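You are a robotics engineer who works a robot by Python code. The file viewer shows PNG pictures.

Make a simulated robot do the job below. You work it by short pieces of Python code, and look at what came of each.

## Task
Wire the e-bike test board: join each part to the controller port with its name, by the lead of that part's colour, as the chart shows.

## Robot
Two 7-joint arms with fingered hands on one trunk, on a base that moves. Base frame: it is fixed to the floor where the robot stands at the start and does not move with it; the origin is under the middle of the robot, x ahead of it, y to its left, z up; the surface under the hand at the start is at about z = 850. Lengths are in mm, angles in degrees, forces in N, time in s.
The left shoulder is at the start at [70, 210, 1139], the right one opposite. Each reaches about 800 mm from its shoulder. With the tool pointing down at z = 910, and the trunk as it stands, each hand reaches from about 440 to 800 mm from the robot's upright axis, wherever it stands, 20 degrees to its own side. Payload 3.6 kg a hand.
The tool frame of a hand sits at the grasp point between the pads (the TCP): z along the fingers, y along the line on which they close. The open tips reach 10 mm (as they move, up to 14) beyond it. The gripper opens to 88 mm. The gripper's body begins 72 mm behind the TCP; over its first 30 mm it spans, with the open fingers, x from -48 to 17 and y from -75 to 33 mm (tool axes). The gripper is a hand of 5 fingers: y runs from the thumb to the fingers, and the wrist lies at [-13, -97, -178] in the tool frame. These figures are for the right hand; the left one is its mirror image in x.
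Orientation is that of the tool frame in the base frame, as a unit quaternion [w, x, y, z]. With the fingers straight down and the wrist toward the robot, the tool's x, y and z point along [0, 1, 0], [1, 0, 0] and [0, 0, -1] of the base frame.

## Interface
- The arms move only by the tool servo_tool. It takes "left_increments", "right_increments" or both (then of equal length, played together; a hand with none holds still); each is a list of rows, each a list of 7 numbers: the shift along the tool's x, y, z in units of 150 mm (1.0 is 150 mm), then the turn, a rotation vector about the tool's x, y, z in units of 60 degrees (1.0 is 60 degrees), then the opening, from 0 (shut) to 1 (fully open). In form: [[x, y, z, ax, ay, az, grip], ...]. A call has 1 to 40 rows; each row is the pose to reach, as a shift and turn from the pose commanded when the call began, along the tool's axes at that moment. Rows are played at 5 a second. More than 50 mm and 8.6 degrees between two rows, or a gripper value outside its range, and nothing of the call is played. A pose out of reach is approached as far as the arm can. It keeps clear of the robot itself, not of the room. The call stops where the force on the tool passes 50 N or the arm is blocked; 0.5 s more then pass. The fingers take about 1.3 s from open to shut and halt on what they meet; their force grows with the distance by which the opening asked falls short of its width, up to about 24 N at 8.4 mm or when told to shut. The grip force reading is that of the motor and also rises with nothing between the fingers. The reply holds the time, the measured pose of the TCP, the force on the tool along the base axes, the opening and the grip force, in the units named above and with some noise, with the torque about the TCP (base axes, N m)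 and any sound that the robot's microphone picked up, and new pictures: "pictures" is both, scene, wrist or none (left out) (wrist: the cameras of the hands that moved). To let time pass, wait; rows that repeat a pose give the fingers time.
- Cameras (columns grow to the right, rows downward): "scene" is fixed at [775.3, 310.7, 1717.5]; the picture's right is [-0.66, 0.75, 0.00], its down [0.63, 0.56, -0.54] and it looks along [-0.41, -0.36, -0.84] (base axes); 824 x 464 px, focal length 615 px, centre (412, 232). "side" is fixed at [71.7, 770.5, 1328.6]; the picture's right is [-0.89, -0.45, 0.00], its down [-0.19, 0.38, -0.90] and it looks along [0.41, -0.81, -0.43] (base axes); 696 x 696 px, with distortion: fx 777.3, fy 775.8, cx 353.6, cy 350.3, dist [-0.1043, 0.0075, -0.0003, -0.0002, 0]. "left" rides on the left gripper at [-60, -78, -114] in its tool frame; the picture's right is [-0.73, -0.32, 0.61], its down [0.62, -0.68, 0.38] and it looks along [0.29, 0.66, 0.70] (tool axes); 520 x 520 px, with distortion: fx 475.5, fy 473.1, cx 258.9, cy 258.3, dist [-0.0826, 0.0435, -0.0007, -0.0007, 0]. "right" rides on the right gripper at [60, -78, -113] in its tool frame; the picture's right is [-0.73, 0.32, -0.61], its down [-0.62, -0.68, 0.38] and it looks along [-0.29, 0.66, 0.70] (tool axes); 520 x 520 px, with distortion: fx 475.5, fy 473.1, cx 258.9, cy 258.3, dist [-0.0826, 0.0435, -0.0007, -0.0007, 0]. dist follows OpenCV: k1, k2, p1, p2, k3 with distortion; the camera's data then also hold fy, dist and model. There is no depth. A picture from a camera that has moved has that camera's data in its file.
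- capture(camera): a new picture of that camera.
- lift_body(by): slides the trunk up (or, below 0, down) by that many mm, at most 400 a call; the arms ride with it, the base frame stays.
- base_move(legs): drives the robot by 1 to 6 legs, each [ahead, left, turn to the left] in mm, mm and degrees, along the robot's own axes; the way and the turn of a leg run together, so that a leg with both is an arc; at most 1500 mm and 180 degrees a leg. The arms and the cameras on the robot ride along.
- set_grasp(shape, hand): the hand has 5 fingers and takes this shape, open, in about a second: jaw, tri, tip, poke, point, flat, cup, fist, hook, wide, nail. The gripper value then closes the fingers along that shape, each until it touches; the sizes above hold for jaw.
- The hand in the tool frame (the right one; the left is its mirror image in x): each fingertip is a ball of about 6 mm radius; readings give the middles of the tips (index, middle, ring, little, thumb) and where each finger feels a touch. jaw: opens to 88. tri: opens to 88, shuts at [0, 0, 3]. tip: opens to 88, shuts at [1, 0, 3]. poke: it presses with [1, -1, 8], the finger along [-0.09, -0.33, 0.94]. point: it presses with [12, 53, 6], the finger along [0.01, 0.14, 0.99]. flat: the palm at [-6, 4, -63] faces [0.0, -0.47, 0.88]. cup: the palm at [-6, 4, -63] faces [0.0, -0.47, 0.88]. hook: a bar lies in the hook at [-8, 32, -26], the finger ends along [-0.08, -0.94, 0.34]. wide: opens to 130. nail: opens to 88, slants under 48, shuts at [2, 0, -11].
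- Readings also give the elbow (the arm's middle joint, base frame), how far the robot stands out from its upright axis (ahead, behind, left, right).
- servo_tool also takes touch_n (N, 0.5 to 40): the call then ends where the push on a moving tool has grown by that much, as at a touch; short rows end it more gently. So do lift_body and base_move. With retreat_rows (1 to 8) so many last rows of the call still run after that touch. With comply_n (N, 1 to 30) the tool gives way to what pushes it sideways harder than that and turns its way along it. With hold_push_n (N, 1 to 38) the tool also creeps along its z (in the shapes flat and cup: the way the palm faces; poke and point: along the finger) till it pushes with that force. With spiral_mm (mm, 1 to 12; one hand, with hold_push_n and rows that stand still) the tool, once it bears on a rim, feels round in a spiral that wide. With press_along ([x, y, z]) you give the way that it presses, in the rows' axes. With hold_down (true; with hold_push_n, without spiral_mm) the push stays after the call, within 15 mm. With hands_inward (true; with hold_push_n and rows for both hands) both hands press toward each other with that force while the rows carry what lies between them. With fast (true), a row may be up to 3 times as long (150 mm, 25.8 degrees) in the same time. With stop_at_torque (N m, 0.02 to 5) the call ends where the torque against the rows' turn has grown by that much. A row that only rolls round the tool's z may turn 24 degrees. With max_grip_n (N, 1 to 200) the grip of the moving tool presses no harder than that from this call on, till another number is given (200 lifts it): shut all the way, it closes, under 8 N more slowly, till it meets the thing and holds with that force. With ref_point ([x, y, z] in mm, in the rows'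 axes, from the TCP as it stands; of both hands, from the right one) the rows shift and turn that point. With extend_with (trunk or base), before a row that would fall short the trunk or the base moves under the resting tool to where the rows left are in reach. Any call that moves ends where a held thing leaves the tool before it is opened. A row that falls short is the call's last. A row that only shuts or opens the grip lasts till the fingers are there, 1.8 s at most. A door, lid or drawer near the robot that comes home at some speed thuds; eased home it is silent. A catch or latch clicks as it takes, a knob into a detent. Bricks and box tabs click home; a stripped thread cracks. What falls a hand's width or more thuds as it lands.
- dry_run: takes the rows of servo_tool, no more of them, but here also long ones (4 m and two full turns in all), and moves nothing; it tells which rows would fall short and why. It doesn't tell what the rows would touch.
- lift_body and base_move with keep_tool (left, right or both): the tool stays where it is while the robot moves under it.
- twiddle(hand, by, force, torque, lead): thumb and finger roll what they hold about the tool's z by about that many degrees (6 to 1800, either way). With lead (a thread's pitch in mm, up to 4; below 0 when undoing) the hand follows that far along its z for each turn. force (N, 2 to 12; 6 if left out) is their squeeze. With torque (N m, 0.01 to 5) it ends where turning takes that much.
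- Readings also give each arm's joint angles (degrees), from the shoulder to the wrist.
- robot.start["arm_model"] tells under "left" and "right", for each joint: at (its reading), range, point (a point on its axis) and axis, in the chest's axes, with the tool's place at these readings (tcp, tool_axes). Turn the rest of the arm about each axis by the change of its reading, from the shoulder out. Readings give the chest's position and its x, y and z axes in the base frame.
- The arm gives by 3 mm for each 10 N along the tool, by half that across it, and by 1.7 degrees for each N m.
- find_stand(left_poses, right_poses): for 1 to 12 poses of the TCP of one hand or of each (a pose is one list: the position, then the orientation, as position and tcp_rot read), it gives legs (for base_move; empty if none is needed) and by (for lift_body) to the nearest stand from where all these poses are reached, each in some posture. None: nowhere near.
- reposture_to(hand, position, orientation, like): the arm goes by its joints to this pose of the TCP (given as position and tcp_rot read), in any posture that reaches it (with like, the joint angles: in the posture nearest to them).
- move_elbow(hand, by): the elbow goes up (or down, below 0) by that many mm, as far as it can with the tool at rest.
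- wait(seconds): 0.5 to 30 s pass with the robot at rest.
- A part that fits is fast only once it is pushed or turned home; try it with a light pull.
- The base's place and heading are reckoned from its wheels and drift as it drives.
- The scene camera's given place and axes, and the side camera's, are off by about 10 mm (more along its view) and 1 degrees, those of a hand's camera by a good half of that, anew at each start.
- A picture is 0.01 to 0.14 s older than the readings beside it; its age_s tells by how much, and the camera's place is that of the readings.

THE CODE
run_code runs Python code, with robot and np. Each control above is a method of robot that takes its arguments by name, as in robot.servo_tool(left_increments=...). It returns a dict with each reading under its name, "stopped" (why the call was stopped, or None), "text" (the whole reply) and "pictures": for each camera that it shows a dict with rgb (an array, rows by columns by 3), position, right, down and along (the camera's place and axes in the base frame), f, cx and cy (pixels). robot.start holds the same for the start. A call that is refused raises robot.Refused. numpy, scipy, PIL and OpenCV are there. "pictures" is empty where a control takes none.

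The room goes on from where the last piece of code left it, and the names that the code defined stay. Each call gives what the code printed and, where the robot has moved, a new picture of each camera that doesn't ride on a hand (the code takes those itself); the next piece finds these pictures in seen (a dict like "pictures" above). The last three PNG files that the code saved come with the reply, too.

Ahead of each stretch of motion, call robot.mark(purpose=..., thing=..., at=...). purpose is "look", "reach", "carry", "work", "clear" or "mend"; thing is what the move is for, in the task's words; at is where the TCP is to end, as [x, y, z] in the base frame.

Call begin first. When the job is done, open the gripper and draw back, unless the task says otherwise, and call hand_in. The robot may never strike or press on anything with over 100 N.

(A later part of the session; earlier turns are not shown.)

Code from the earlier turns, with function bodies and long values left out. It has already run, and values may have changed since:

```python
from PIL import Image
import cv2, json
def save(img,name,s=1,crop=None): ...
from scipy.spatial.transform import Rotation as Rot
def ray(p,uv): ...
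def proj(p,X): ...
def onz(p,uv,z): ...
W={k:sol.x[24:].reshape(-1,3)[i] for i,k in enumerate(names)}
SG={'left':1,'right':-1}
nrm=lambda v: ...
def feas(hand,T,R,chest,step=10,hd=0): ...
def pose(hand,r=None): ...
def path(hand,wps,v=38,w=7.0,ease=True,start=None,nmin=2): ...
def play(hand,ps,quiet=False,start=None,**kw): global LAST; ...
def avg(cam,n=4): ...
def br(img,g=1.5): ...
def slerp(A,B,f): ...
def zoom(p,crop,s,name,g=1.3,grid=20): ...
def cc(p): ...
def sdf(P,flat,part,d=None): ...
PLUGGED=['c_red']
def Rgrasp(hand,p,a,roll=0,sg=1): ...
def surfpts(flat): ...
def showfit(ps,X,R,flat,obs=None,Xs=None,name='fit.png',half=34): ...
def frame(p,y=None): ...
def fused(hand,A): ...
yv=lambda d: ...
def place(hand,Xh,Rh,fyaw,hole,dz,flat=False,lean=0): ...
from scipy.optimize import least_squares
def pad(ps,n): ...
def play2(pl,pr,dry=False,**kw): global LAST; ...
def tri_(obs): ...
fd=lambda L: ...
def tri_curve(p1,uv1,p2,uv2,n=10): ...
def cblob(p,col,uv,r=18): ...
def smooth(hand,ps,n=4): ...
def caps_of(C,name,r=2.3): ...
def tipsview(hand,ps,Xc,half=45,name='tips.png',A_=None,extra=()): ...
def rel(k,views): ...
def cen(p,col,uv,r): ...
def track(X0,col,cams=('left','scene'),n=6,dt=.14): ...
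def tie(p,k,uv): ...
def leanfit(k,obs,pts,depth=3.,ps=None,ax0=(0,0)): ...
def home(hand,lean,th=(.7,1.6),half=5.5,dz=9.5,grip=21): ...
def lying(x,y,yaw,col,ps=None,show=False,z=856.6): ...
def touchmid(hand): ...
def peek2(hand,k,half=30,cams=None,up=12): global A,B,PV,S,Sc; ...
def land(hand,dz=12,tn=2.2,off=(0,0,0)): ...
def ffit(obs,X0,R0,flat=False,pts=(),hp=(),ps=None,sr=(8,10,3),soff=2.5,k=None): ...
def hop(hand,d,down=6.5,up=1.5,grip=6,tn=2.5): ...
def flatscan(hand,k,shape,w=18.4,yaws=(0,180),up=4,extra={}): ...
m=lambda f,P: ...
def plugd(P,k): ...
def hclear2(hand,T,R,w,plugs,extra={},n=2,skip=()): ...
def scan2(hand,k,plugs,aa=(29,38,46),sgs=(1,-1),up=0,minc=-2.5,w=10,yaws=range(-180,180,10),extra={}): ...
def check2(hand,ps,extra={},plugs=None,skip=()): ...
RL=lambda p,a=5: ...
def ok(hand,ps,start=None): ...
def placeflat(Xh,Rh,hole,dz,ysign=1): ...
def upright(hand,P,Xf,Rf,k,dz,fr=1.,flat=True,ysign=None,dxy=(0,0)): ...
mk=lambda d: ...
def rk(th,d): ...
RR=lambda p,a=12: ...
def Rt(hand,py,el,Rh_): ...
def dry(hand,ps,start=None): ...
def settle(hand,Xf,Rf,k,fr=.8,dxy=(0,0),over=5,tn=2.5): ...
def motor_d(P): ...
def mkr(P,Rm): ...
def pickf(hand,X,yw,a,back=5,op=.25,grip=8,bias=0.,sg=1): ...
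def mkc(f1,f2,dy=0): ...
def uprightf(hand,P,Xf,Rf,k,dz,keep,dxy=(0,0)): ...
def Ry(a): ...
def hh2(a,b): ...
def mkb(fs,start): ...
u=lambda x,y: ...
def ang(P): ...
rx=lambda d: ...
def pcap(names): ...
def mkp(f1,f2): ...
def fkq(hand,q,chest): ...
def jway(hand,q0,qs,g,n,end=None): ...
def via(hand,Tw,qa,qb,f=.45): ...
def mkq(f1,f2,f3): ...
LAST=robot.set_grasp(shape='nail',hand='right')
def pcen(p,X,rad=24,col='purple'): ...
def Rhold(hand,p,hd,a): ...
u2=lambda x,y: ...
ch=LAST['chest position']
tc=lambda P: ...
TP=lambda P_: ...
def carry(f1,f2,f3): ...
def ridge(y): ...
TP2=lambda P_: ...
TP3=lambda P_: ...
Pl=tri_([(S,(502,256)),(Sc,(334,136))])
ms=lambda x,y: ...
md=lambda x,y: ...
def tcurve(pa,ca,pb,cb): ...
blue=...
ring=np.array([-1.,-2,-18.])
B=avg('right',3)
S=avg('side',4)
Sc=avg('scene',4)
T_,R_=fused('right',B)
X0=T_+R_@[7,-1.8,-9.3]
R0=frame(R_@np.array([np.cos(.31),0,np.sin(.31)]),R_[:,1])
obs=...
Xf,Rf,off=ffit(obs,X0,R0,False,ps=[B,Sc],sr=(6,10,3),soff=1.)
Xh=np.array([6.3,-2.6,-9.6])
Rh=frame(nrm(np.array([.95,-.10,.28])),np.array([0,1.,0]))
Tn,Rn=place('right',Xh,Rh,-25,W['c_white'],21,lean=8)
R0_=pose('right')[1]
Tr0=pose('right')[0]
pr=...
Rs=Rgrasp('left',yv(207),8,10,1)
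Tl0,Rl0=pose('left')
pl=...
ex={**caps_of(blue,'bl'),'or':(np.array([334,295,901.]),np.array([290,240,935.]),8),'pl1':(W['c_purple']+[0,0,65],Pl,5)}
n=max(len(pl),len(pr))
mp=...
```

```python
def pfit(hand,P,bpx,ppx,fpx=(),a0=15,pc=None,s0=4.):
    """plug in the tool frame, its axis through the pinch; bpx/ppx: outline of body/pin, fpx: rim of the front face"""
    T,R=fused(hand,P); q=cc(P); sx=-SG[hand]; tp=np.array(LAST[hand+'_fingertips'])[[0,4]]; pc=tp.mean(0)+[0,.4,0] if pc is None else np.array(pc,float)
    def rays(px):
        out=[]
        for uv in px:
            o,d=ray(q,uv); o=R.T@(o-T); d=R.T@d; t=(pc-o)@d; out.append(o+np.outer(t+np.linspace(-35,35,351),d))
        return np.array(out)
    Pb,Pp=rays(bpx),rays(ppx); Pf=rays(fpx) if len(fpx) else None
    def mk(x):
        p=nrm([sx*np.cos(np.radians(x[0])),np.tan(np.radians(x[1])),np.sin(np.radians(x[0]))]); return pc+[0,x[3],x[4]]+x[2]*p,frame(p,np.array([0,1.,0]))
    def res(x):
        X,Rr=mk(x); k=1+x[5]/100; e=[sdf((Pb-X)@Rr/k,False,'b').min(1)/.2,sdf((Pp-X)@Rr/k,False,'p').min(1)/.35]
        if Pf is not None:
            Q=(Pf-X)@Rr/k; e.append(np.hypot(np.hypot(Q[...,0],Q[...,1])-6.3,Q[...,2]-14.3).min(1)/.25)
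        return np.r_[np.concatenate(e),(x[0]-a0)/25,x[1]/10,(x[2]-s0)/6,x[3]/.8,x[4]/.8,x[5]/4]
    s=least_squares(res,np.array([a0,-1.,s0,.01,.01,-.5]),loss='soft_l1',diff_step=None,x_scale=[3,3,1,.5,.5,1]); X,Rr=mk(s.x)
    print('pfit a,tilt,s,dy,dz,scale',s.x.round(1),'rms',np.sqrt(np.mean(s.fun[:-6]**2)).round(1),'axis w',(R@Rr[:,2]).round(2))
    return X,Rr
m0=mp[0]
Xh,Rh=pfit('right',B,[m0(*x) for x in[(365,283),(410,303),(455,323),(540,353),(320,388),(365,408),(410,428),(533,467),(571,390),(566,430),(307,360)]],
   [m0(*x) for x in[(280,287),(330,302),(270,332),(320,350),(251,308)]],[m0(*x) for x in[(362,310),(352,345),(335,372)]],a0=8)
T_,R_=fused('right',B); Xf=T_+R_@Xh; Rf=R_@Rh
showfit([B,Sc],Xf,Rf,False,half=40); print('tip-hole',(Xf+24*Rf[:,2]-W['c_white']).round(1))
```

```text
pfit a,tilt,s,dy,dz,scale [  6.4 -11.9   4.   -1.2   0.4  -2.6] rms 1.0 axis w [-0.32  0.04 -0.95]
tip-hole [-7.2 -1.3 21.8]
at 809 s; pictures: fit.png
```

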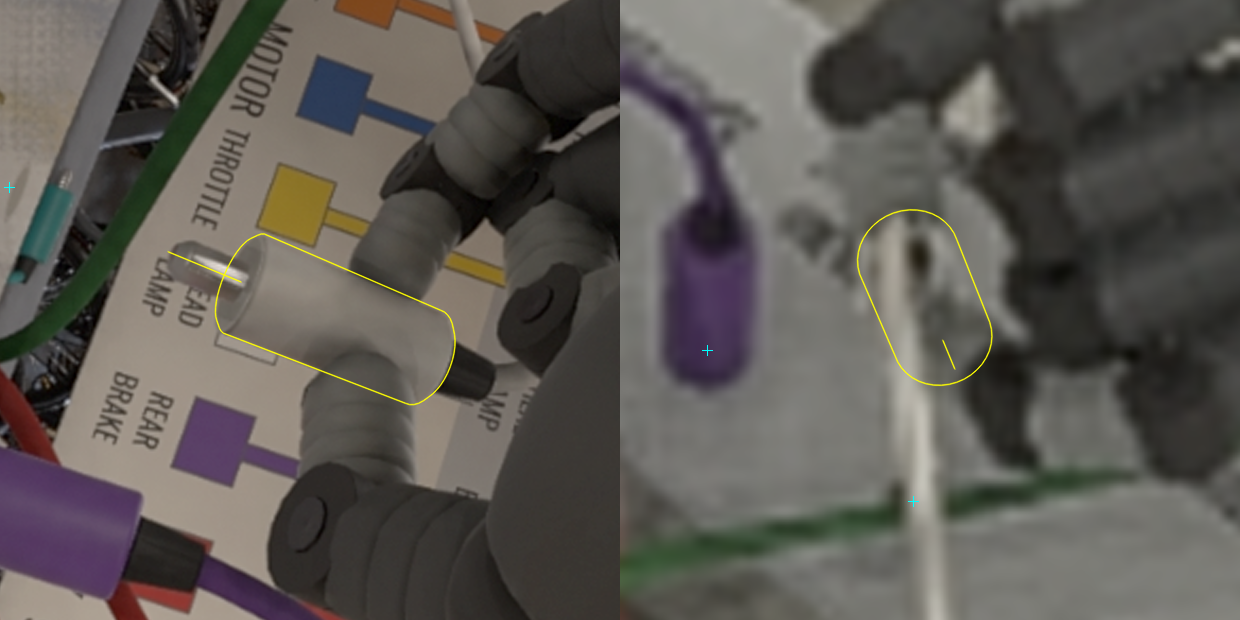

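```python
def aim(hand,P,Xh,Rh,k,dz,dpitch=0,droll=0,dxy=(0,0)):
    T,R=fused(hand,P); f=nrm(R[:,2]*[1,1,0]); l=np.cross([0,0,1.],f)
    Rn=Rot.from_rotvec(-l*np.radians(dpitch)+f*np.radians(droll)).as_matrix()@R
    return W[k]+[dxy[0],dxy[1],dz]-Rn@(Xh+24*Rh[:,2]),Rn,(T,R)
Tn,Rn,st=aim('right',B,Xh,Rh,'c_white',3.5,2,1.5)
print((Rn@Rh[:,2]).round(2),np.degrees(np.arcsin(-Rn[2,2])),hclear2('right',Tn,Rn,9,PLUGGED,{},3),hclear2('right',Tn+[-6,0,-13],Rn,9,PLUGGED,{},4))
ps=path('right',[(Tn+[0,-1,9],Rn,0),(Tn,Rn,0)],v=6,w=3,start=st)
if ok('right',ps,st):
    robot.mark(purpose='work',thing='white plug into the head lamp port',at=list(Tn+[-6,0,-13]))
    play('right',ps,start=st,touch_n=2.5,max_grip_n=8); print(LAST['right_fingertips'])
    mp=peek2('right','c_white',half=30,up=18,cams=('right','scene'))
```

```text
[-0.28  0.05 -0.96] 22.351545368617895 [(2.8, 'in_c_purple', 15), (9.6, 'p_teal', 75), (22.1, 'in_c_blue', 10)] [(6.2, 'p_teal', 75), (6.8, 'in_c_purple', 15), (11.1, 'ctl', 12), (17.1, 'board', 79)]
every row is in reach
t 810.1 right pos [313.4, -11.1, 925.3] F [0.3, 0.3, 0.4] M [-0.03, -0.02, 0.03] w 7.2 gf 7.5 q [4.6, 23.8, -86.4, 99.4, 105.3, 69.5, -150.0] chest 1381.9 stopped None
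   > right_touch: [[1.6, 4.6, -9.7], -, -, -, [2.1, -7.4, -10.7]]
   > right joints allow a turn about the tool's z of: [60.0, -20.0]
[[3.4, 8.6, -10.6], [-6.7, -2.4, -48.6], [-21.3, -3.0, -55.5], [-30.9, -5.4, -60.1], [0.8, -12.5, -12.0]]
right c_white [131. 249.] scene c_purple [630. 208.] scene c_white [915. 417.]
at 810 s; pictures: scene, side, peek.png
```

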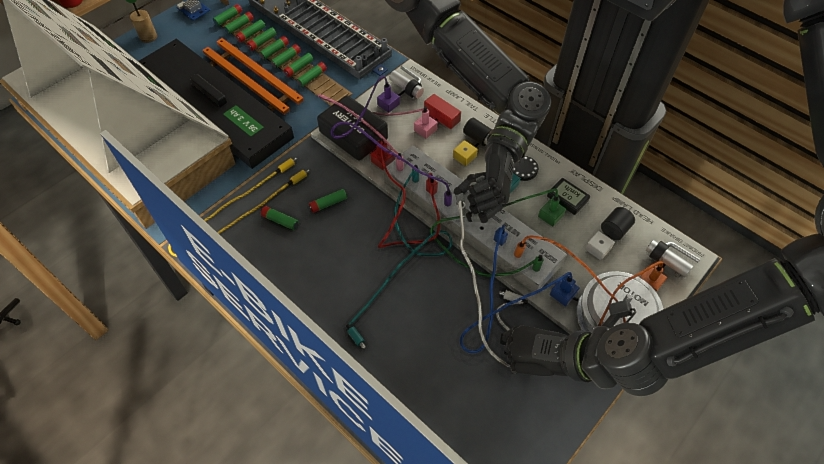

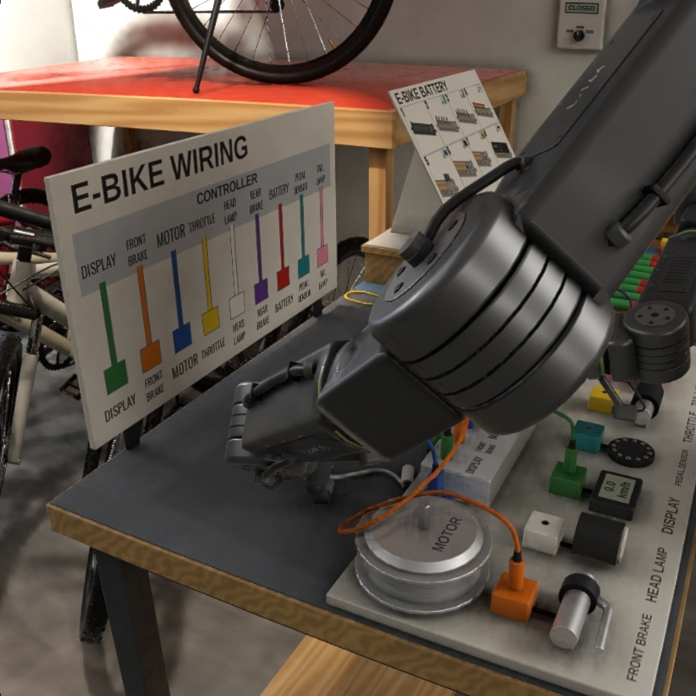

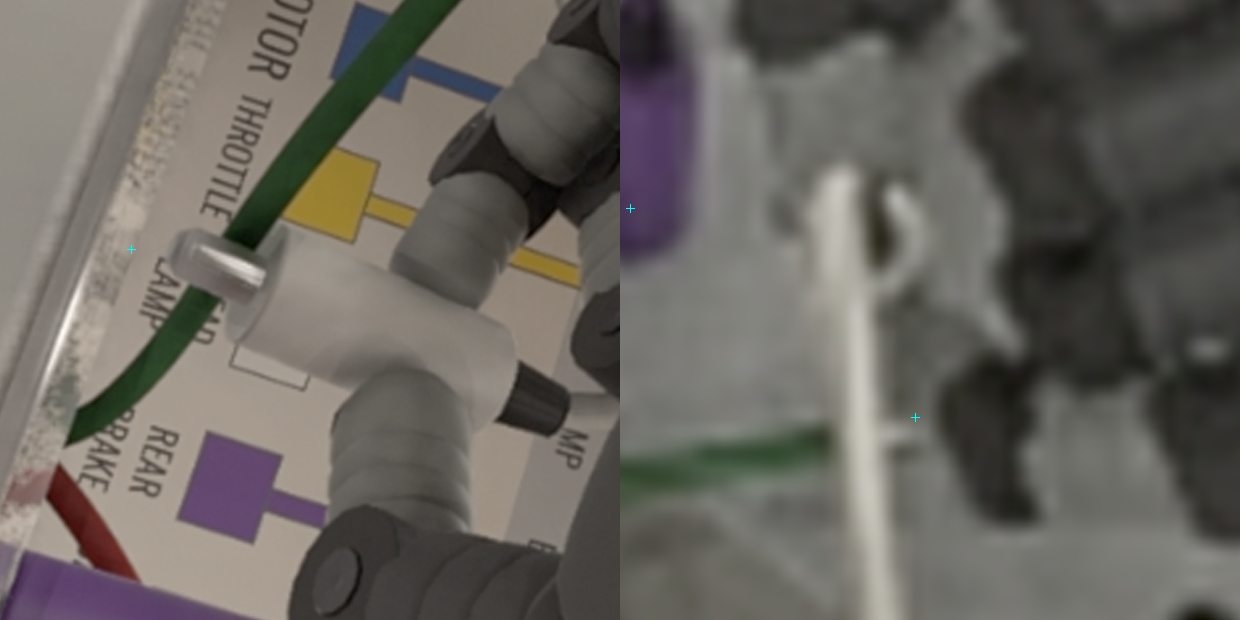

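```python
m0=mp[0]
Xh,Rh=pfit('right',B,[m0(*x) for x in[(292,227),(345,249),(392,269),(480,307),(240,345),(290,367),(340,389),(478,432),(515,345),(510,385),(226,320)]],
   [m0(*x) for x in[(200,229),(245,248),(190,280),(235,299),(169,253)]],[m0(*x) for x in[(287,250),(278,288),(258,322)]],a0=3)
T_,R_=fused('right',B); Xf=T_+R_@Xh; Rf=R_@Rh
showfit([B,Sc],Xf,Rf,False,half=30); print('tip-hole',(Xf+24*Rf[:,2]-W['c_white']).round(1),'centre',(Xf-W['c_white']).round(1))
print('rear from scene at model height',(onz(cc(Sc),mp[1](868,235),(Xf-14.4*Rf[:,2])[2])-(Xf-14.4*Rf[:,2])).round(1))
zz=zoom(B,(200,130,460,390),4,'z.png',g=1.0); print(proj(cc(B),[W['c_white'],W['c_purple']+[0,0,14],W['c_yellow']]))
```

```text
pfit a,tilt,s,dy,dz,scale [  5.8 -11.9   5.5  -0.3   0.7  -2.7] rms 1.0 axis w [-0.29  0.05 -0.96]
tip-hole [-0.   1.6  2.7] centre [ 6.9  0.3 25.6]
rear from scene at model height [-1.1 -0.9  0. ]
[[174.6  325.39]
 [178.26 488.47]
 [222.35 196.25]]
at 810 s; pictures: fit.png, z.png
```

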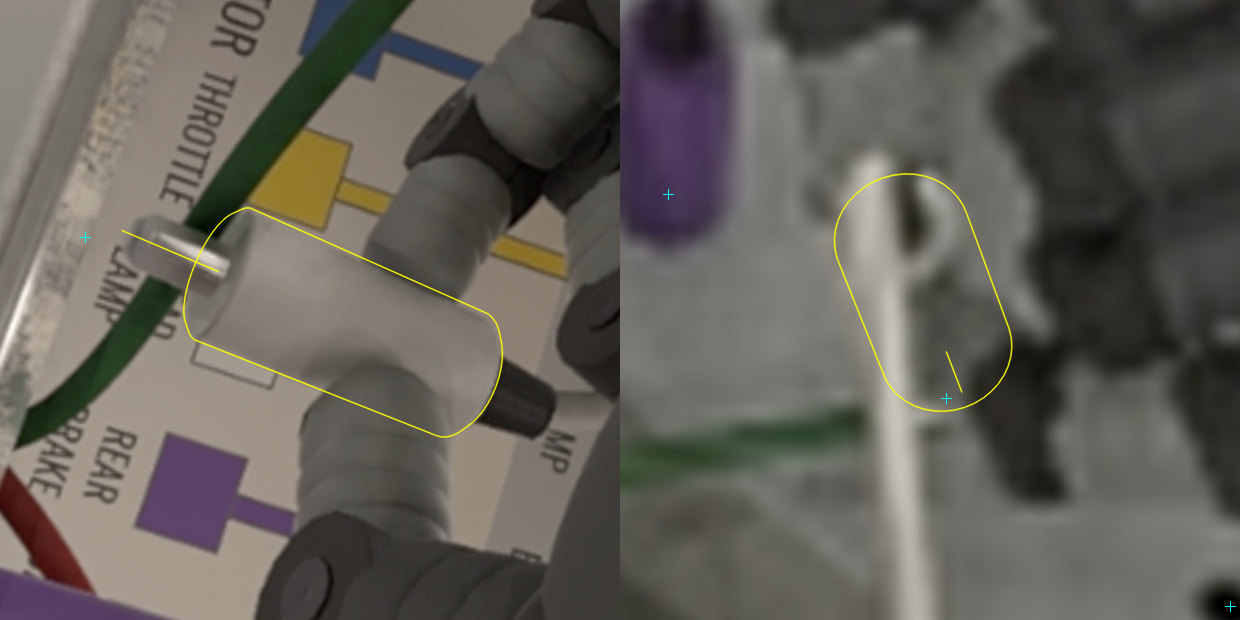

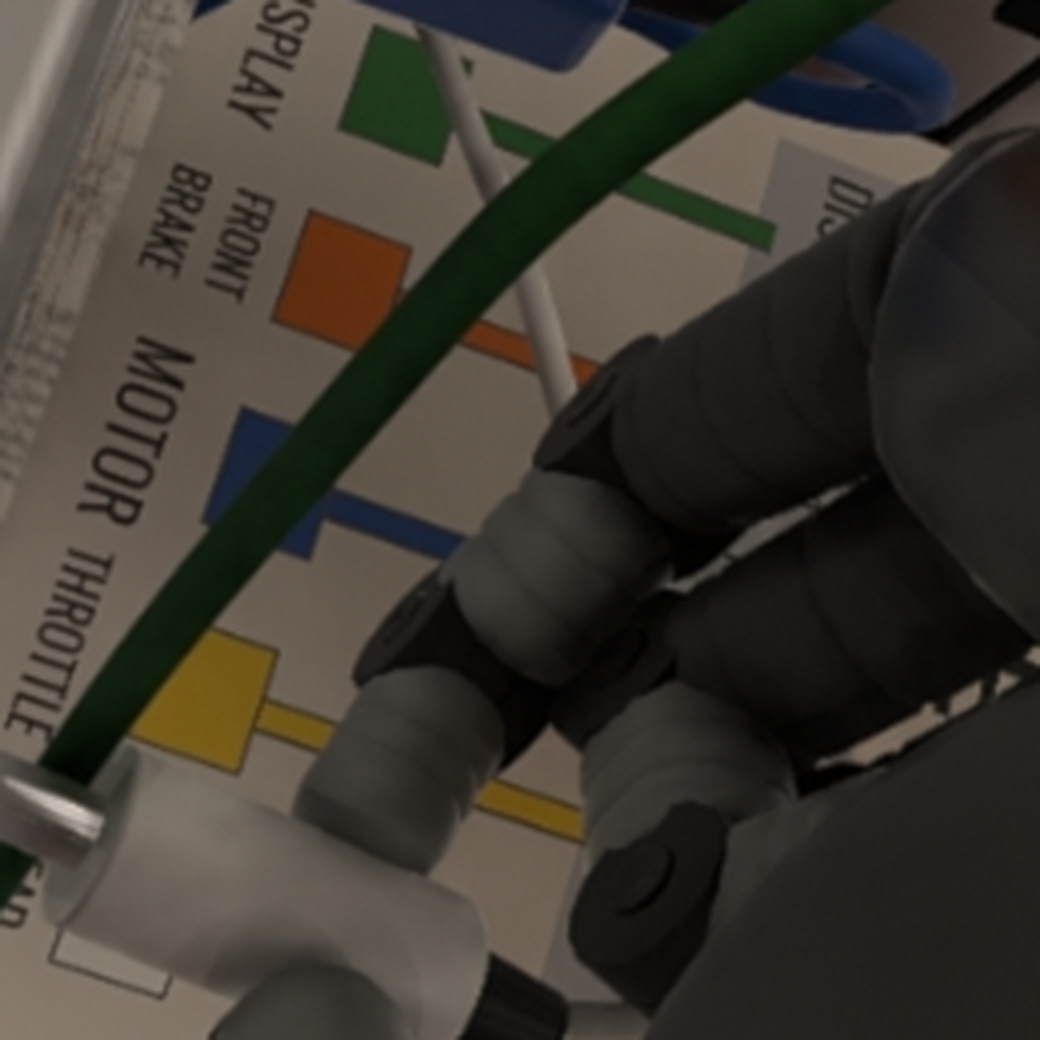

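```python
T_,R_=fused('right',B)
for o in ([-8,-3,0],[-10,-4,-1.5],[-12,-3,-1.5]): print(o,hclear2('right',T_+o,R_,9,PLUGGED,{},2))
st=(T_,R_); ps=[(T_+[-5,-1,.5],R_,0),(T_+[-10,-3,0],R_,0),(T_+[-11,-3.5,-1.2],R_,0)]
play('right',ps,start=st,touch_n=3,max_grip_n=8); print(LAST['right_fingertips'])
mp=peek2('right','c_white',half=30,up=18,cams=('right','scene'))
```

```text
[-8, -3, 0] [(7.0, 'in_c_purple', 14), (14.8, 'p_teal', 75)]
[-10, -4, -1.5] [(7.7, 'in_c_purple', 14), (15.4, 'p_teal', 75)]
[-12, -3, -1.5] [(9.8, 'in_c_purple', 14), (16.9, 'p_teal', 75)]
t 811.4 right pos [301.6, -15.1, 924.5] F [-0.2, 1.0, 0.6] M [-0.03, 0.04, 0.0] w 7.2 gf 8.3 q [0.9, 24.2, -83.8, 99.9, 102.3, 67.8, -150.2] chest 1382.0 stopped None
   > right_touch: [[1.7, 3.6, -8.4], -, -, -, [2.3, -7.8, -11.5]]
   > right joints allow a turn about the tool's z of: [60.0, -20.0]
[[3.4, 8.6, -10.6], [-6.7, -2.4, -48.6], [-21.3, -3.0, -55.5], [-30.9, -5.4, -60.1], [0.8, -12.5, -12.0]]
right c_white [132. 249.] scene c_purple [630. 208.] scene c_white [915. 417.]
at 811 s; pictures: scene, side, peek.png
```

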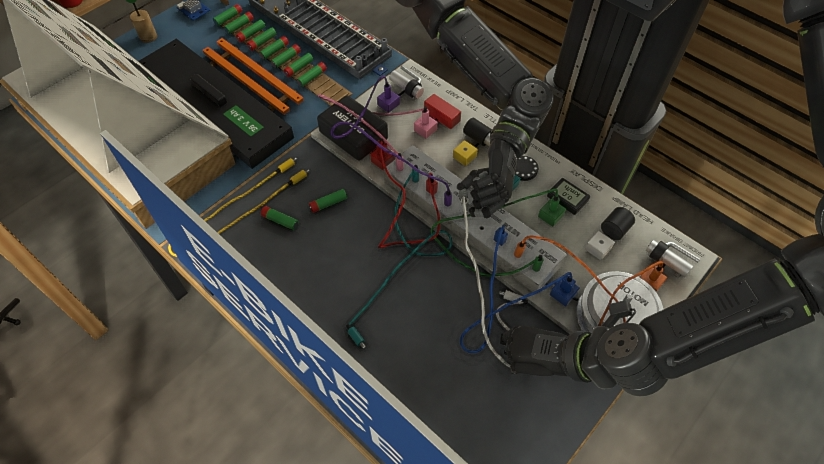

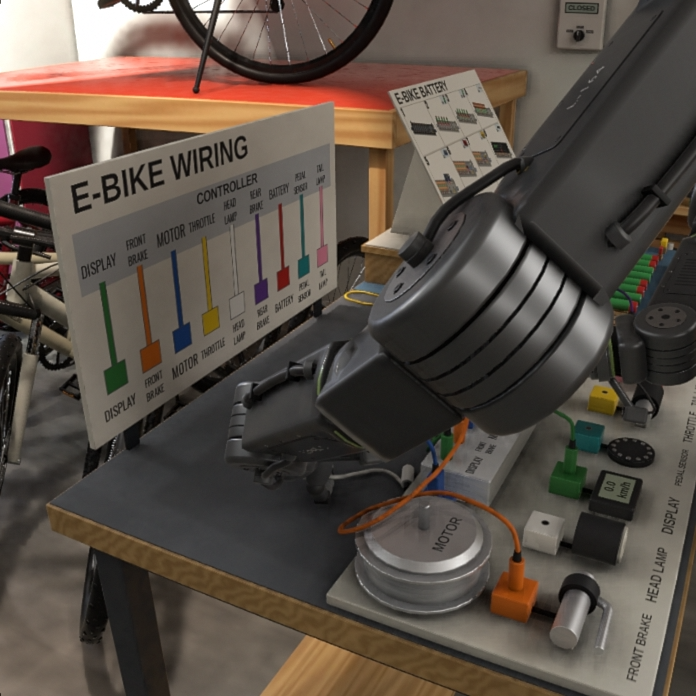

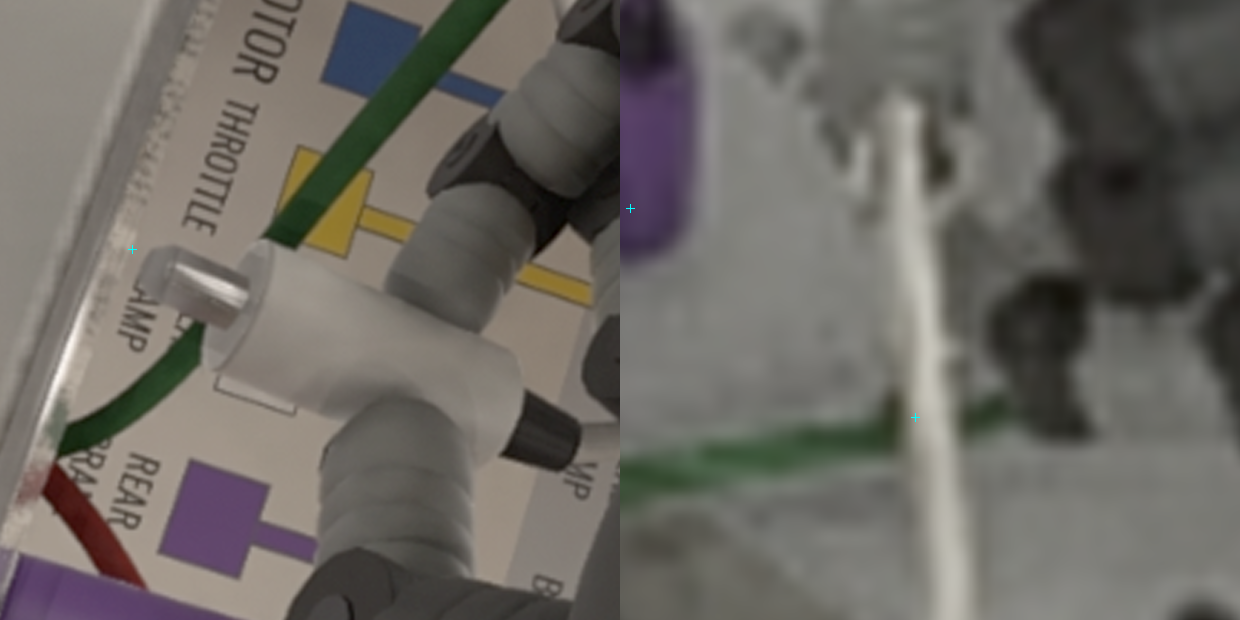

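```python
T_,R_=fused('right',B); tip=T_+R_@(Xh+24*Rh[:,2])-W['c_white']; print(tip.round(1))
d=np.array([-tip[0]+.5,-tip[1]+.3,0])
ps=[(T_+d*.45+[0,0,-.3],R_,0),(T_+d*.9+[0,1,-.4],R_,0),(T_+d+[0,0,-.6],R_,0),(T_+d+[0,0,-2.5],R_,0),(T_+d+[0,0,-4.5],R_,0),(T_+d+[0,0,-6.5],R_,0)]
play('right',ps,start=(T_,R_),touch_n=2.5,max_grip_n=8); print(LAST['right_fingertips'])
mp=peek2('right','c_white',half=30,up=18,cams=('right','scene'))
T_,R_=fused('right',B); print((T_+R_@(Xh+24*Rh[:,2])-W['c_white']).round(1))
```

```text
[-11.7  -1.7   1.3]
t 813.2 right pos [314.2, -12.3, 922.5] F [0.3, 0.6, 1.0] M [0.0, 0.02, 0.01] w 7.2 gf 7.5 q [1.8, 23.7, -82.9, 98.9, 103.3, 66.6, -150.1] chest 1382.0 stopped stopped in row 6 (right hand): the force on the tool changed by as much as was asked; the commanded pose now lies on the row's line, as far along as the tool got
   > right_touch: [[0.9, 3.7, -8.7], -, -, -, [1.8, -7.6, -11.0]]
   > right joints allow a turn about the tool's z of: [60.0, -20.0]
   > stopped in row 6 (right hand): the force on the tool changed by as much as was asked; the commanded pose now lies on the row's line, as far along as the tool got
[[3.4, 8.6, -10.6], [-6.7, -2.4, -48.6], [-21.3, -3.0, -55.5], [-30.9, -5.4, -60.1], [0.8, -12.5, -12.0]]
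right c_white [133. 249.] scene c_purple [630. 208.] scene c_white [915. 417.] 
[ 0.5  0.3 -0.3]
at 813 s; pictures: scene, side, peek.png
```

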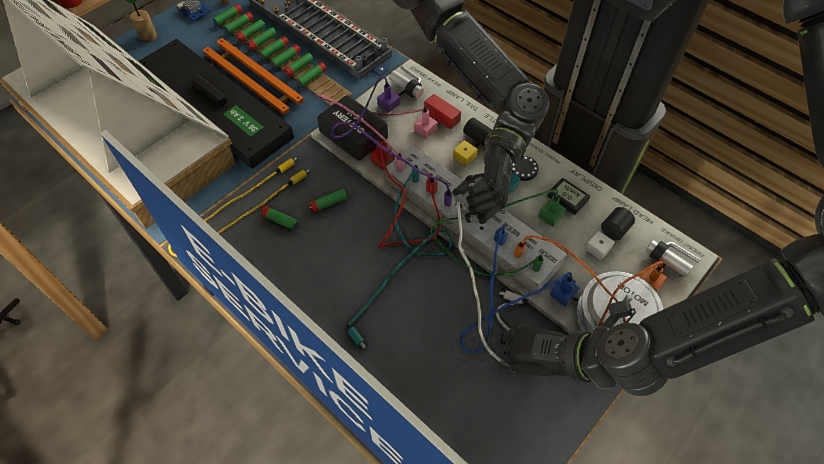

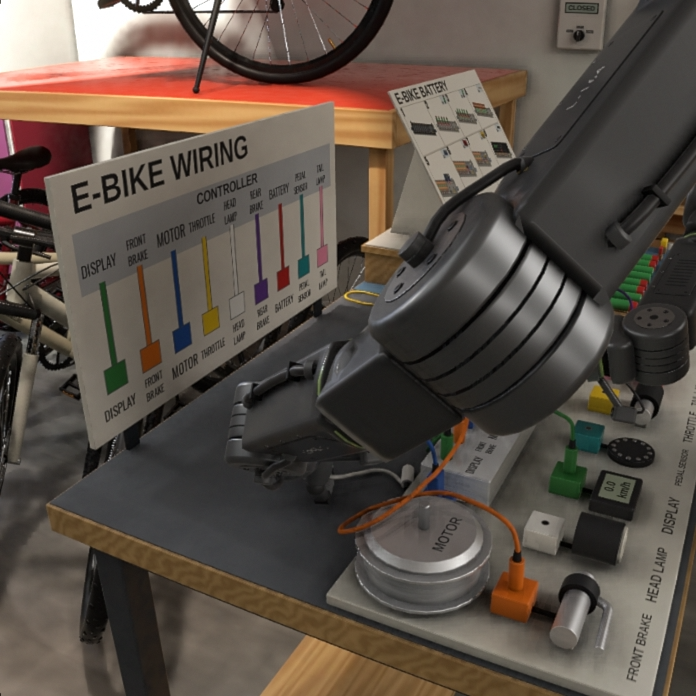

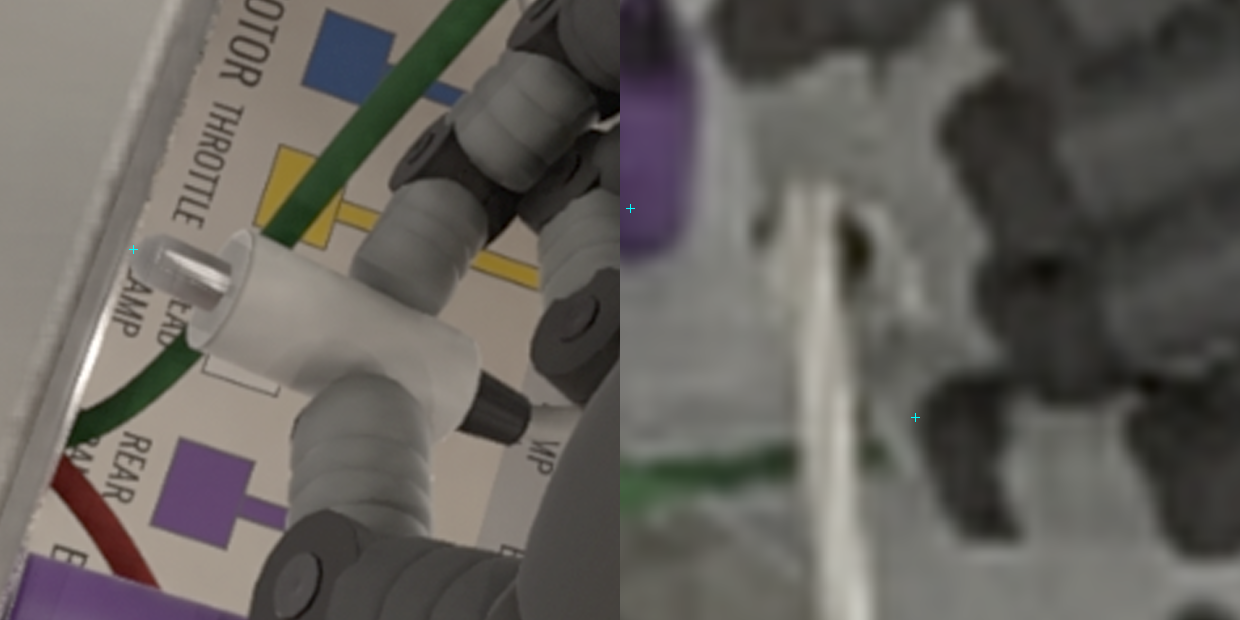

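```python
def outl(P,keys,name='z.png',s=2.6,off=(0,0,0),g=1.5):
    q=dict(cc(P)); q['position']=np.array(q['position'])+off; im=cv2.resize(br(P['rgb'],g),None,fx=s,fy=s,interpolation=cv2.INTER_CUBIC); f=lambda uv:np.round(((np.atleast_2d(uv)+.5)*s-.5)*16).astype(np.int32)
    for k in keys:
        flat=k[2:] in('red','blue'); Pw=W[k]+[0,0,14.3]+surfpts(flat)@frame(np.array([0,0,-1.]),np.array([0,1.,0])).T
        if ((Pw-q['position'])@q['along']).min()>10: cv2.polylines(im,[f(cv2.convexHull(proj(q,Pw).astype(np.float32))[:,0])],True,(255,255,0),1,cv2.LINE_AA,4)
    Image.fromarray(im).save(name); return lambda x,y:np.array([(x+.5)/s-.5,(y+.5)/s-.5])
mo=outl(B,['c_purple','c_blue','c_orange','c_green']); print(cc(B)['position'])
```

```text
[174.05 -14.13 897.59]
at 813 s; pictures: z.png
```

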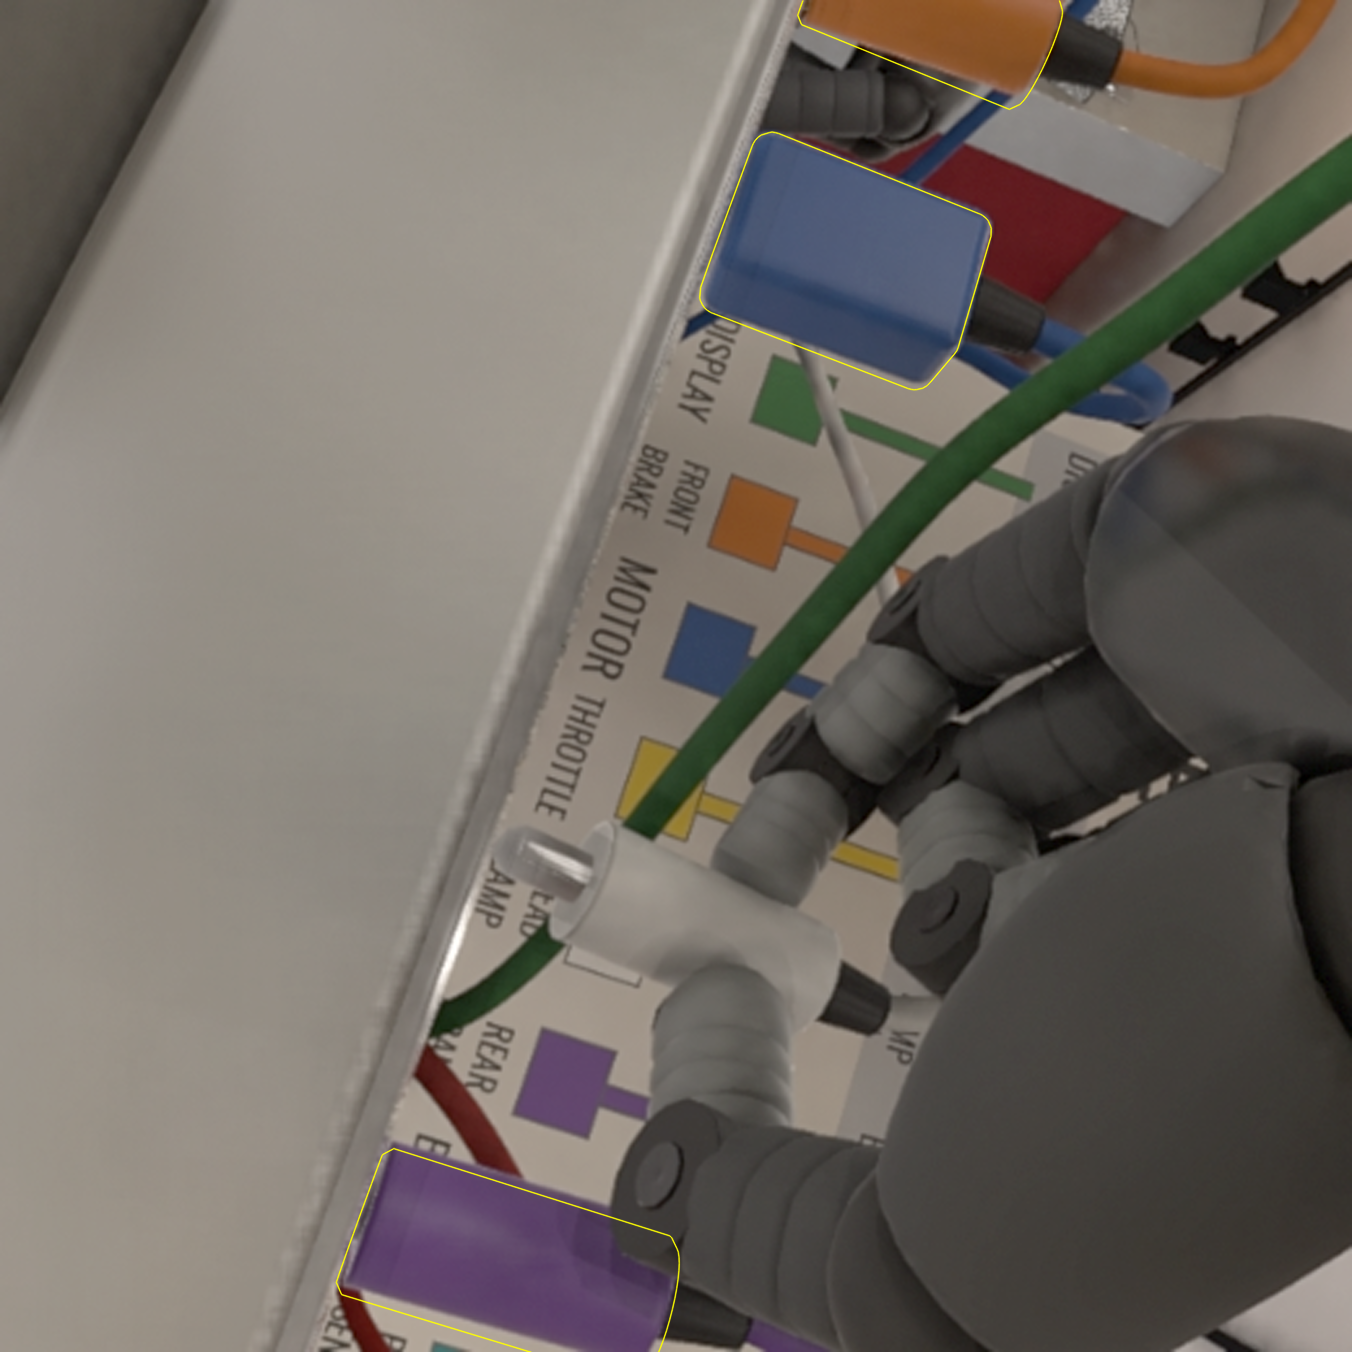

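```python
hop('right',(2.7,-.3),down=6,up=1.3,grip=8,tn=2.5); print(LAST['right_fingertips'])
mp=peek2('right','c_white',half=30,up=18,cams=('right','scene'))
T_,R_=fused('right',B); print((T_+R_@(Xh+24*Rh[:,2])-W['c_white']).round(1))
```

```text
t 814.8 right pos [310.9, -13.8, 919.2] F [0.0, -0.3, 0.8] M [-0.02, 0.06, 0.02] w 6.8 gf 7.8 q [1.5, 23.5, -82.9, 98.5, 102.8, 66.6, -149.7] chest 1381.9 stopped stopped in row 5 (right hand): the force on the tool changed by as much as was asked; the commanded pose now lies on the row's line, as far along as the tool got
   > right_touch: [[1.0, 3.3, -8.7], -, -, -, [2.5, -8.4, -9.6]]
   > right joints allow a turn about the tool's z of: [60.0, -20.0]
   > stopped in row 5 (right hand): the force on the tool changed by as much as was asked; the commanded pose now lies on the row's line, as far along as the tool got
moved [-3.  -1.6 -3.3]
[[3.4, 8.6, -10.6], [-6.7, -2.4, -48.6], [-21.3, -3.0, -55.5], [-30.9, -5.4, -60.1], [2.0, -11.6, -11.1]]
right c_white [133. 250.] scene c_purple [630. 208.] scene c_white [915. 417.] 
[-2.5 -1.3 -3.4]
at 815 s; pictures: scene, side, peek.png
```

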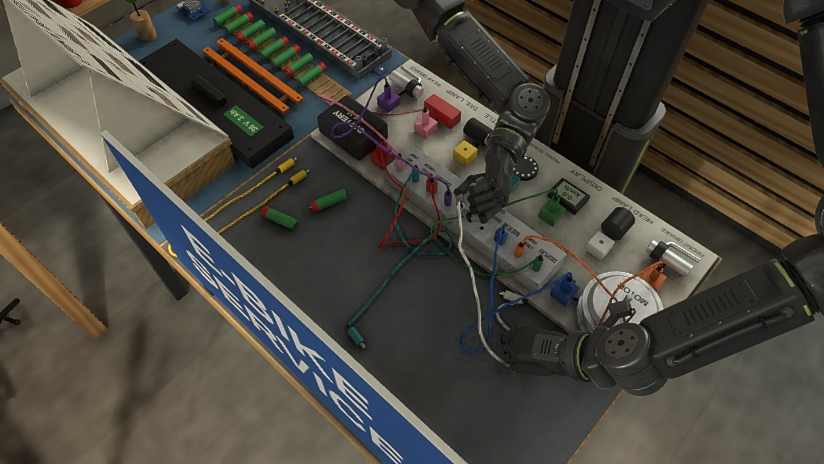

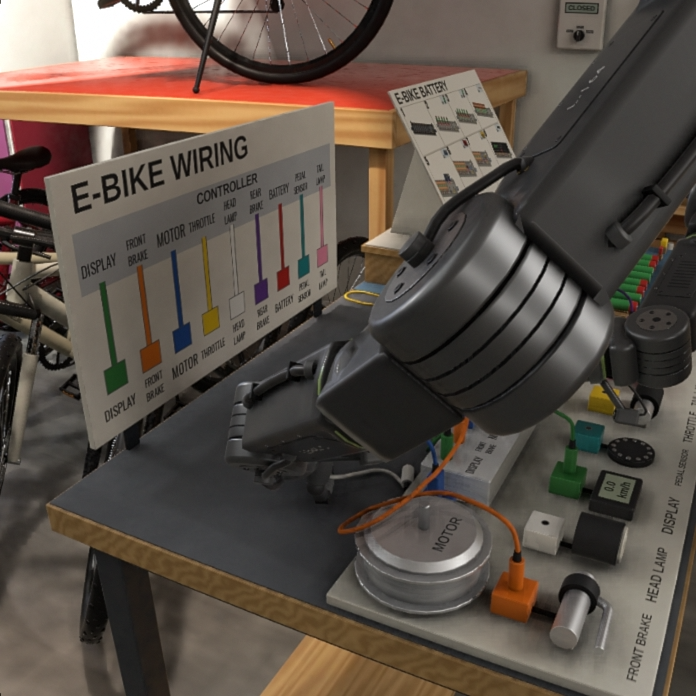

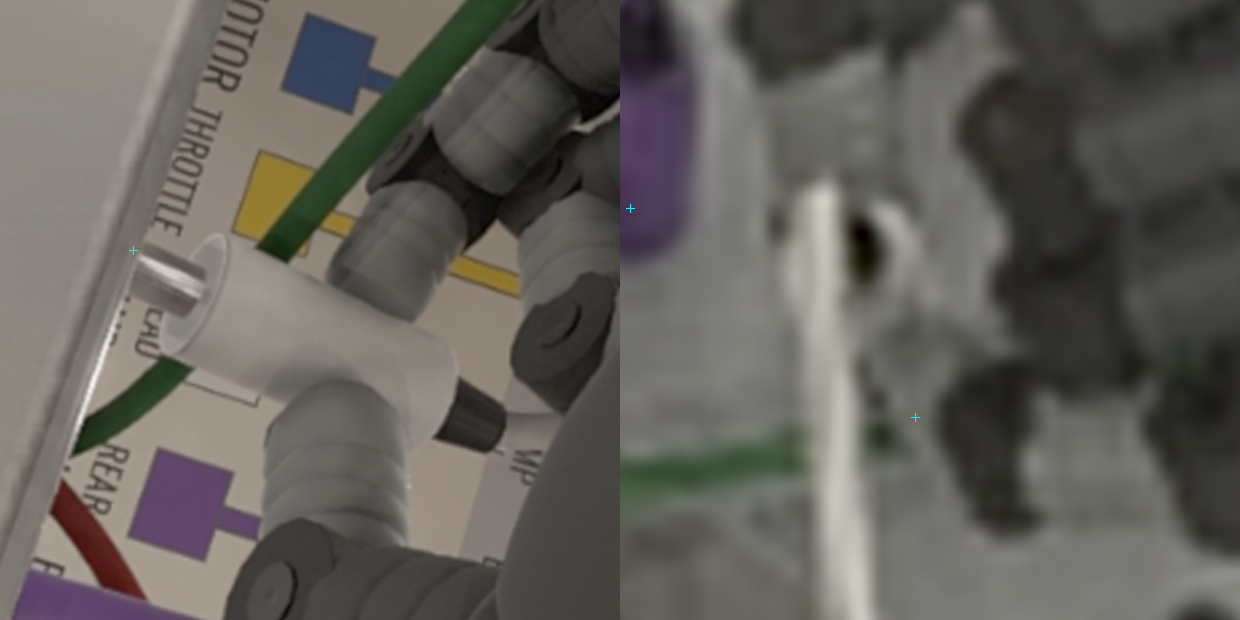

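```python
m0=mp[0]
rear=tri_([(B,m0(443,402)),(Sc,mp[1](850,258))]); print('rear',(rear-W['c_white']).round(1))
ball=W['c_white']+[0,0,0.2]; p_=nrm(ball-rear); print('axis',p_.round(3),np.linalg.norm(ball-rear))
Xf=rear+14.4*p_; Rf=frame(p_,np.array([0,1.,0])); showfit([B,Sc],Xf,Rf,False,half=30)
T_,R_=fused('right',B); tp=np.array(LAST['right_fingertips'])[[0,4]].mean(0); Pm=T_+R_@tp; ax=ball+p_*((Pm[2]-ball[2])/p_[2])
print('tips mid',(Pm-W['c_white']).round(1),'axis there',(ax-W['c_white']).round(1),'in tool',(R_.T@(ax-Pm)).round(1))
```

```text
rear [10.8 -3.2 35.9]
axis [-0.29  0.09 -0.95] 37.437802746335464
tips mid [ 6.  -2.3 24.3] axis there [ 7.3 -2.2 24.3] in tool [-0.3  0.7  1.1]
at 815 s; pictures: fit.png
```

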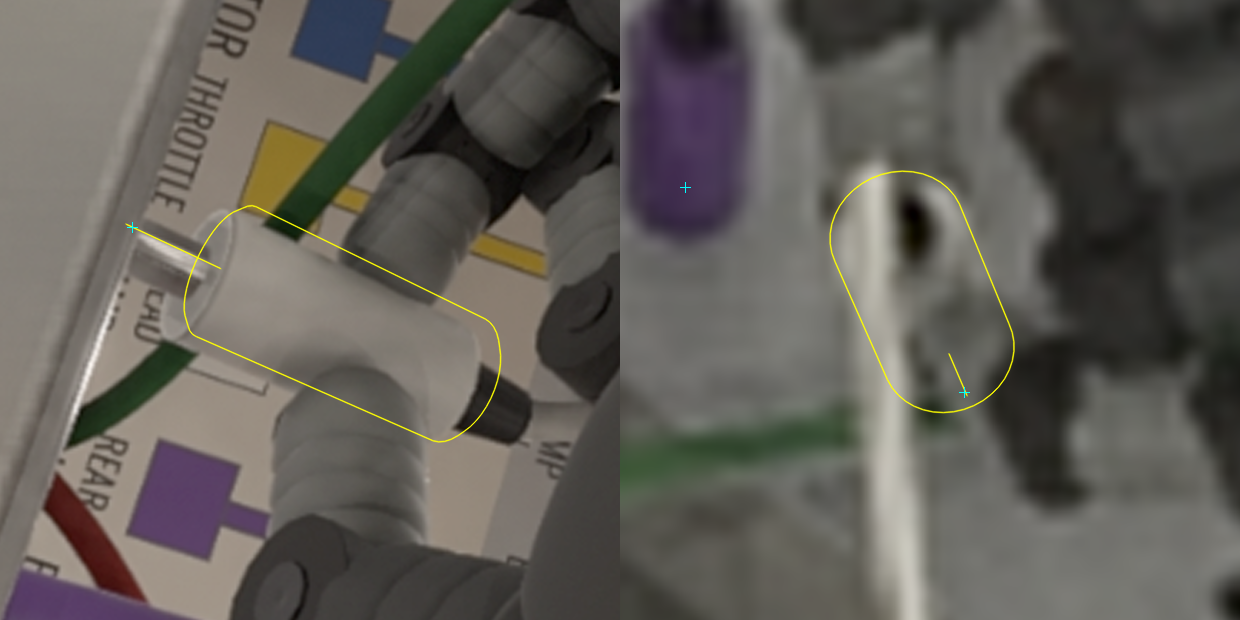

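```python
T_,R_=fused('right',B); T1=T_+[-6.9,1.3,-.6]; t=-R_[:,1]*[1,1,0]
play('right',[(T_+[-3.5,.7,-.2],R_,0),(T1,R_,0),(T1+t*.3+[0,0,-2.5],R_,0),(T1+t*.6+[0,0,-5],R_,0)],start=(T_,R_),max_grip_n=8); print(LAST['right_fingertips'])
mp=peek2('right','c_white',half=30,up=14,cams=('right','scene'))
```

```text
t 815.9 right pos [304.2, -10.1, 915.7] F [1.1, 0.9, 7.3] M [-0.02, 0.05, 0.04] w 6.7 gf 8.0 q [0.8, 23.1, -83.3, 97.5, 101.6, 67.2, -148.8] chest 1382.8 stopped None
   > right_touch: [[1.3, 4.5, -9.5], -, -, -, [2.1, -8.0, -9.8]]
   > right joints allow a turn about the tool's z of: [60.0, -20.0]
[[3.4, 8.6, -10.6], [-6.7, -2.4, -48.6], [-21.3, -3.0, -55.5], [-30.9, -5.4, -60.1], [1.0, -11.9, -11.7]]
right c_white [172. 263.] scene c_purple [634. 184.] scene c_white [918. 393.] scene c_yellow [1209.  607.]
at 816 s; pictures: scene, side, peek.png
```

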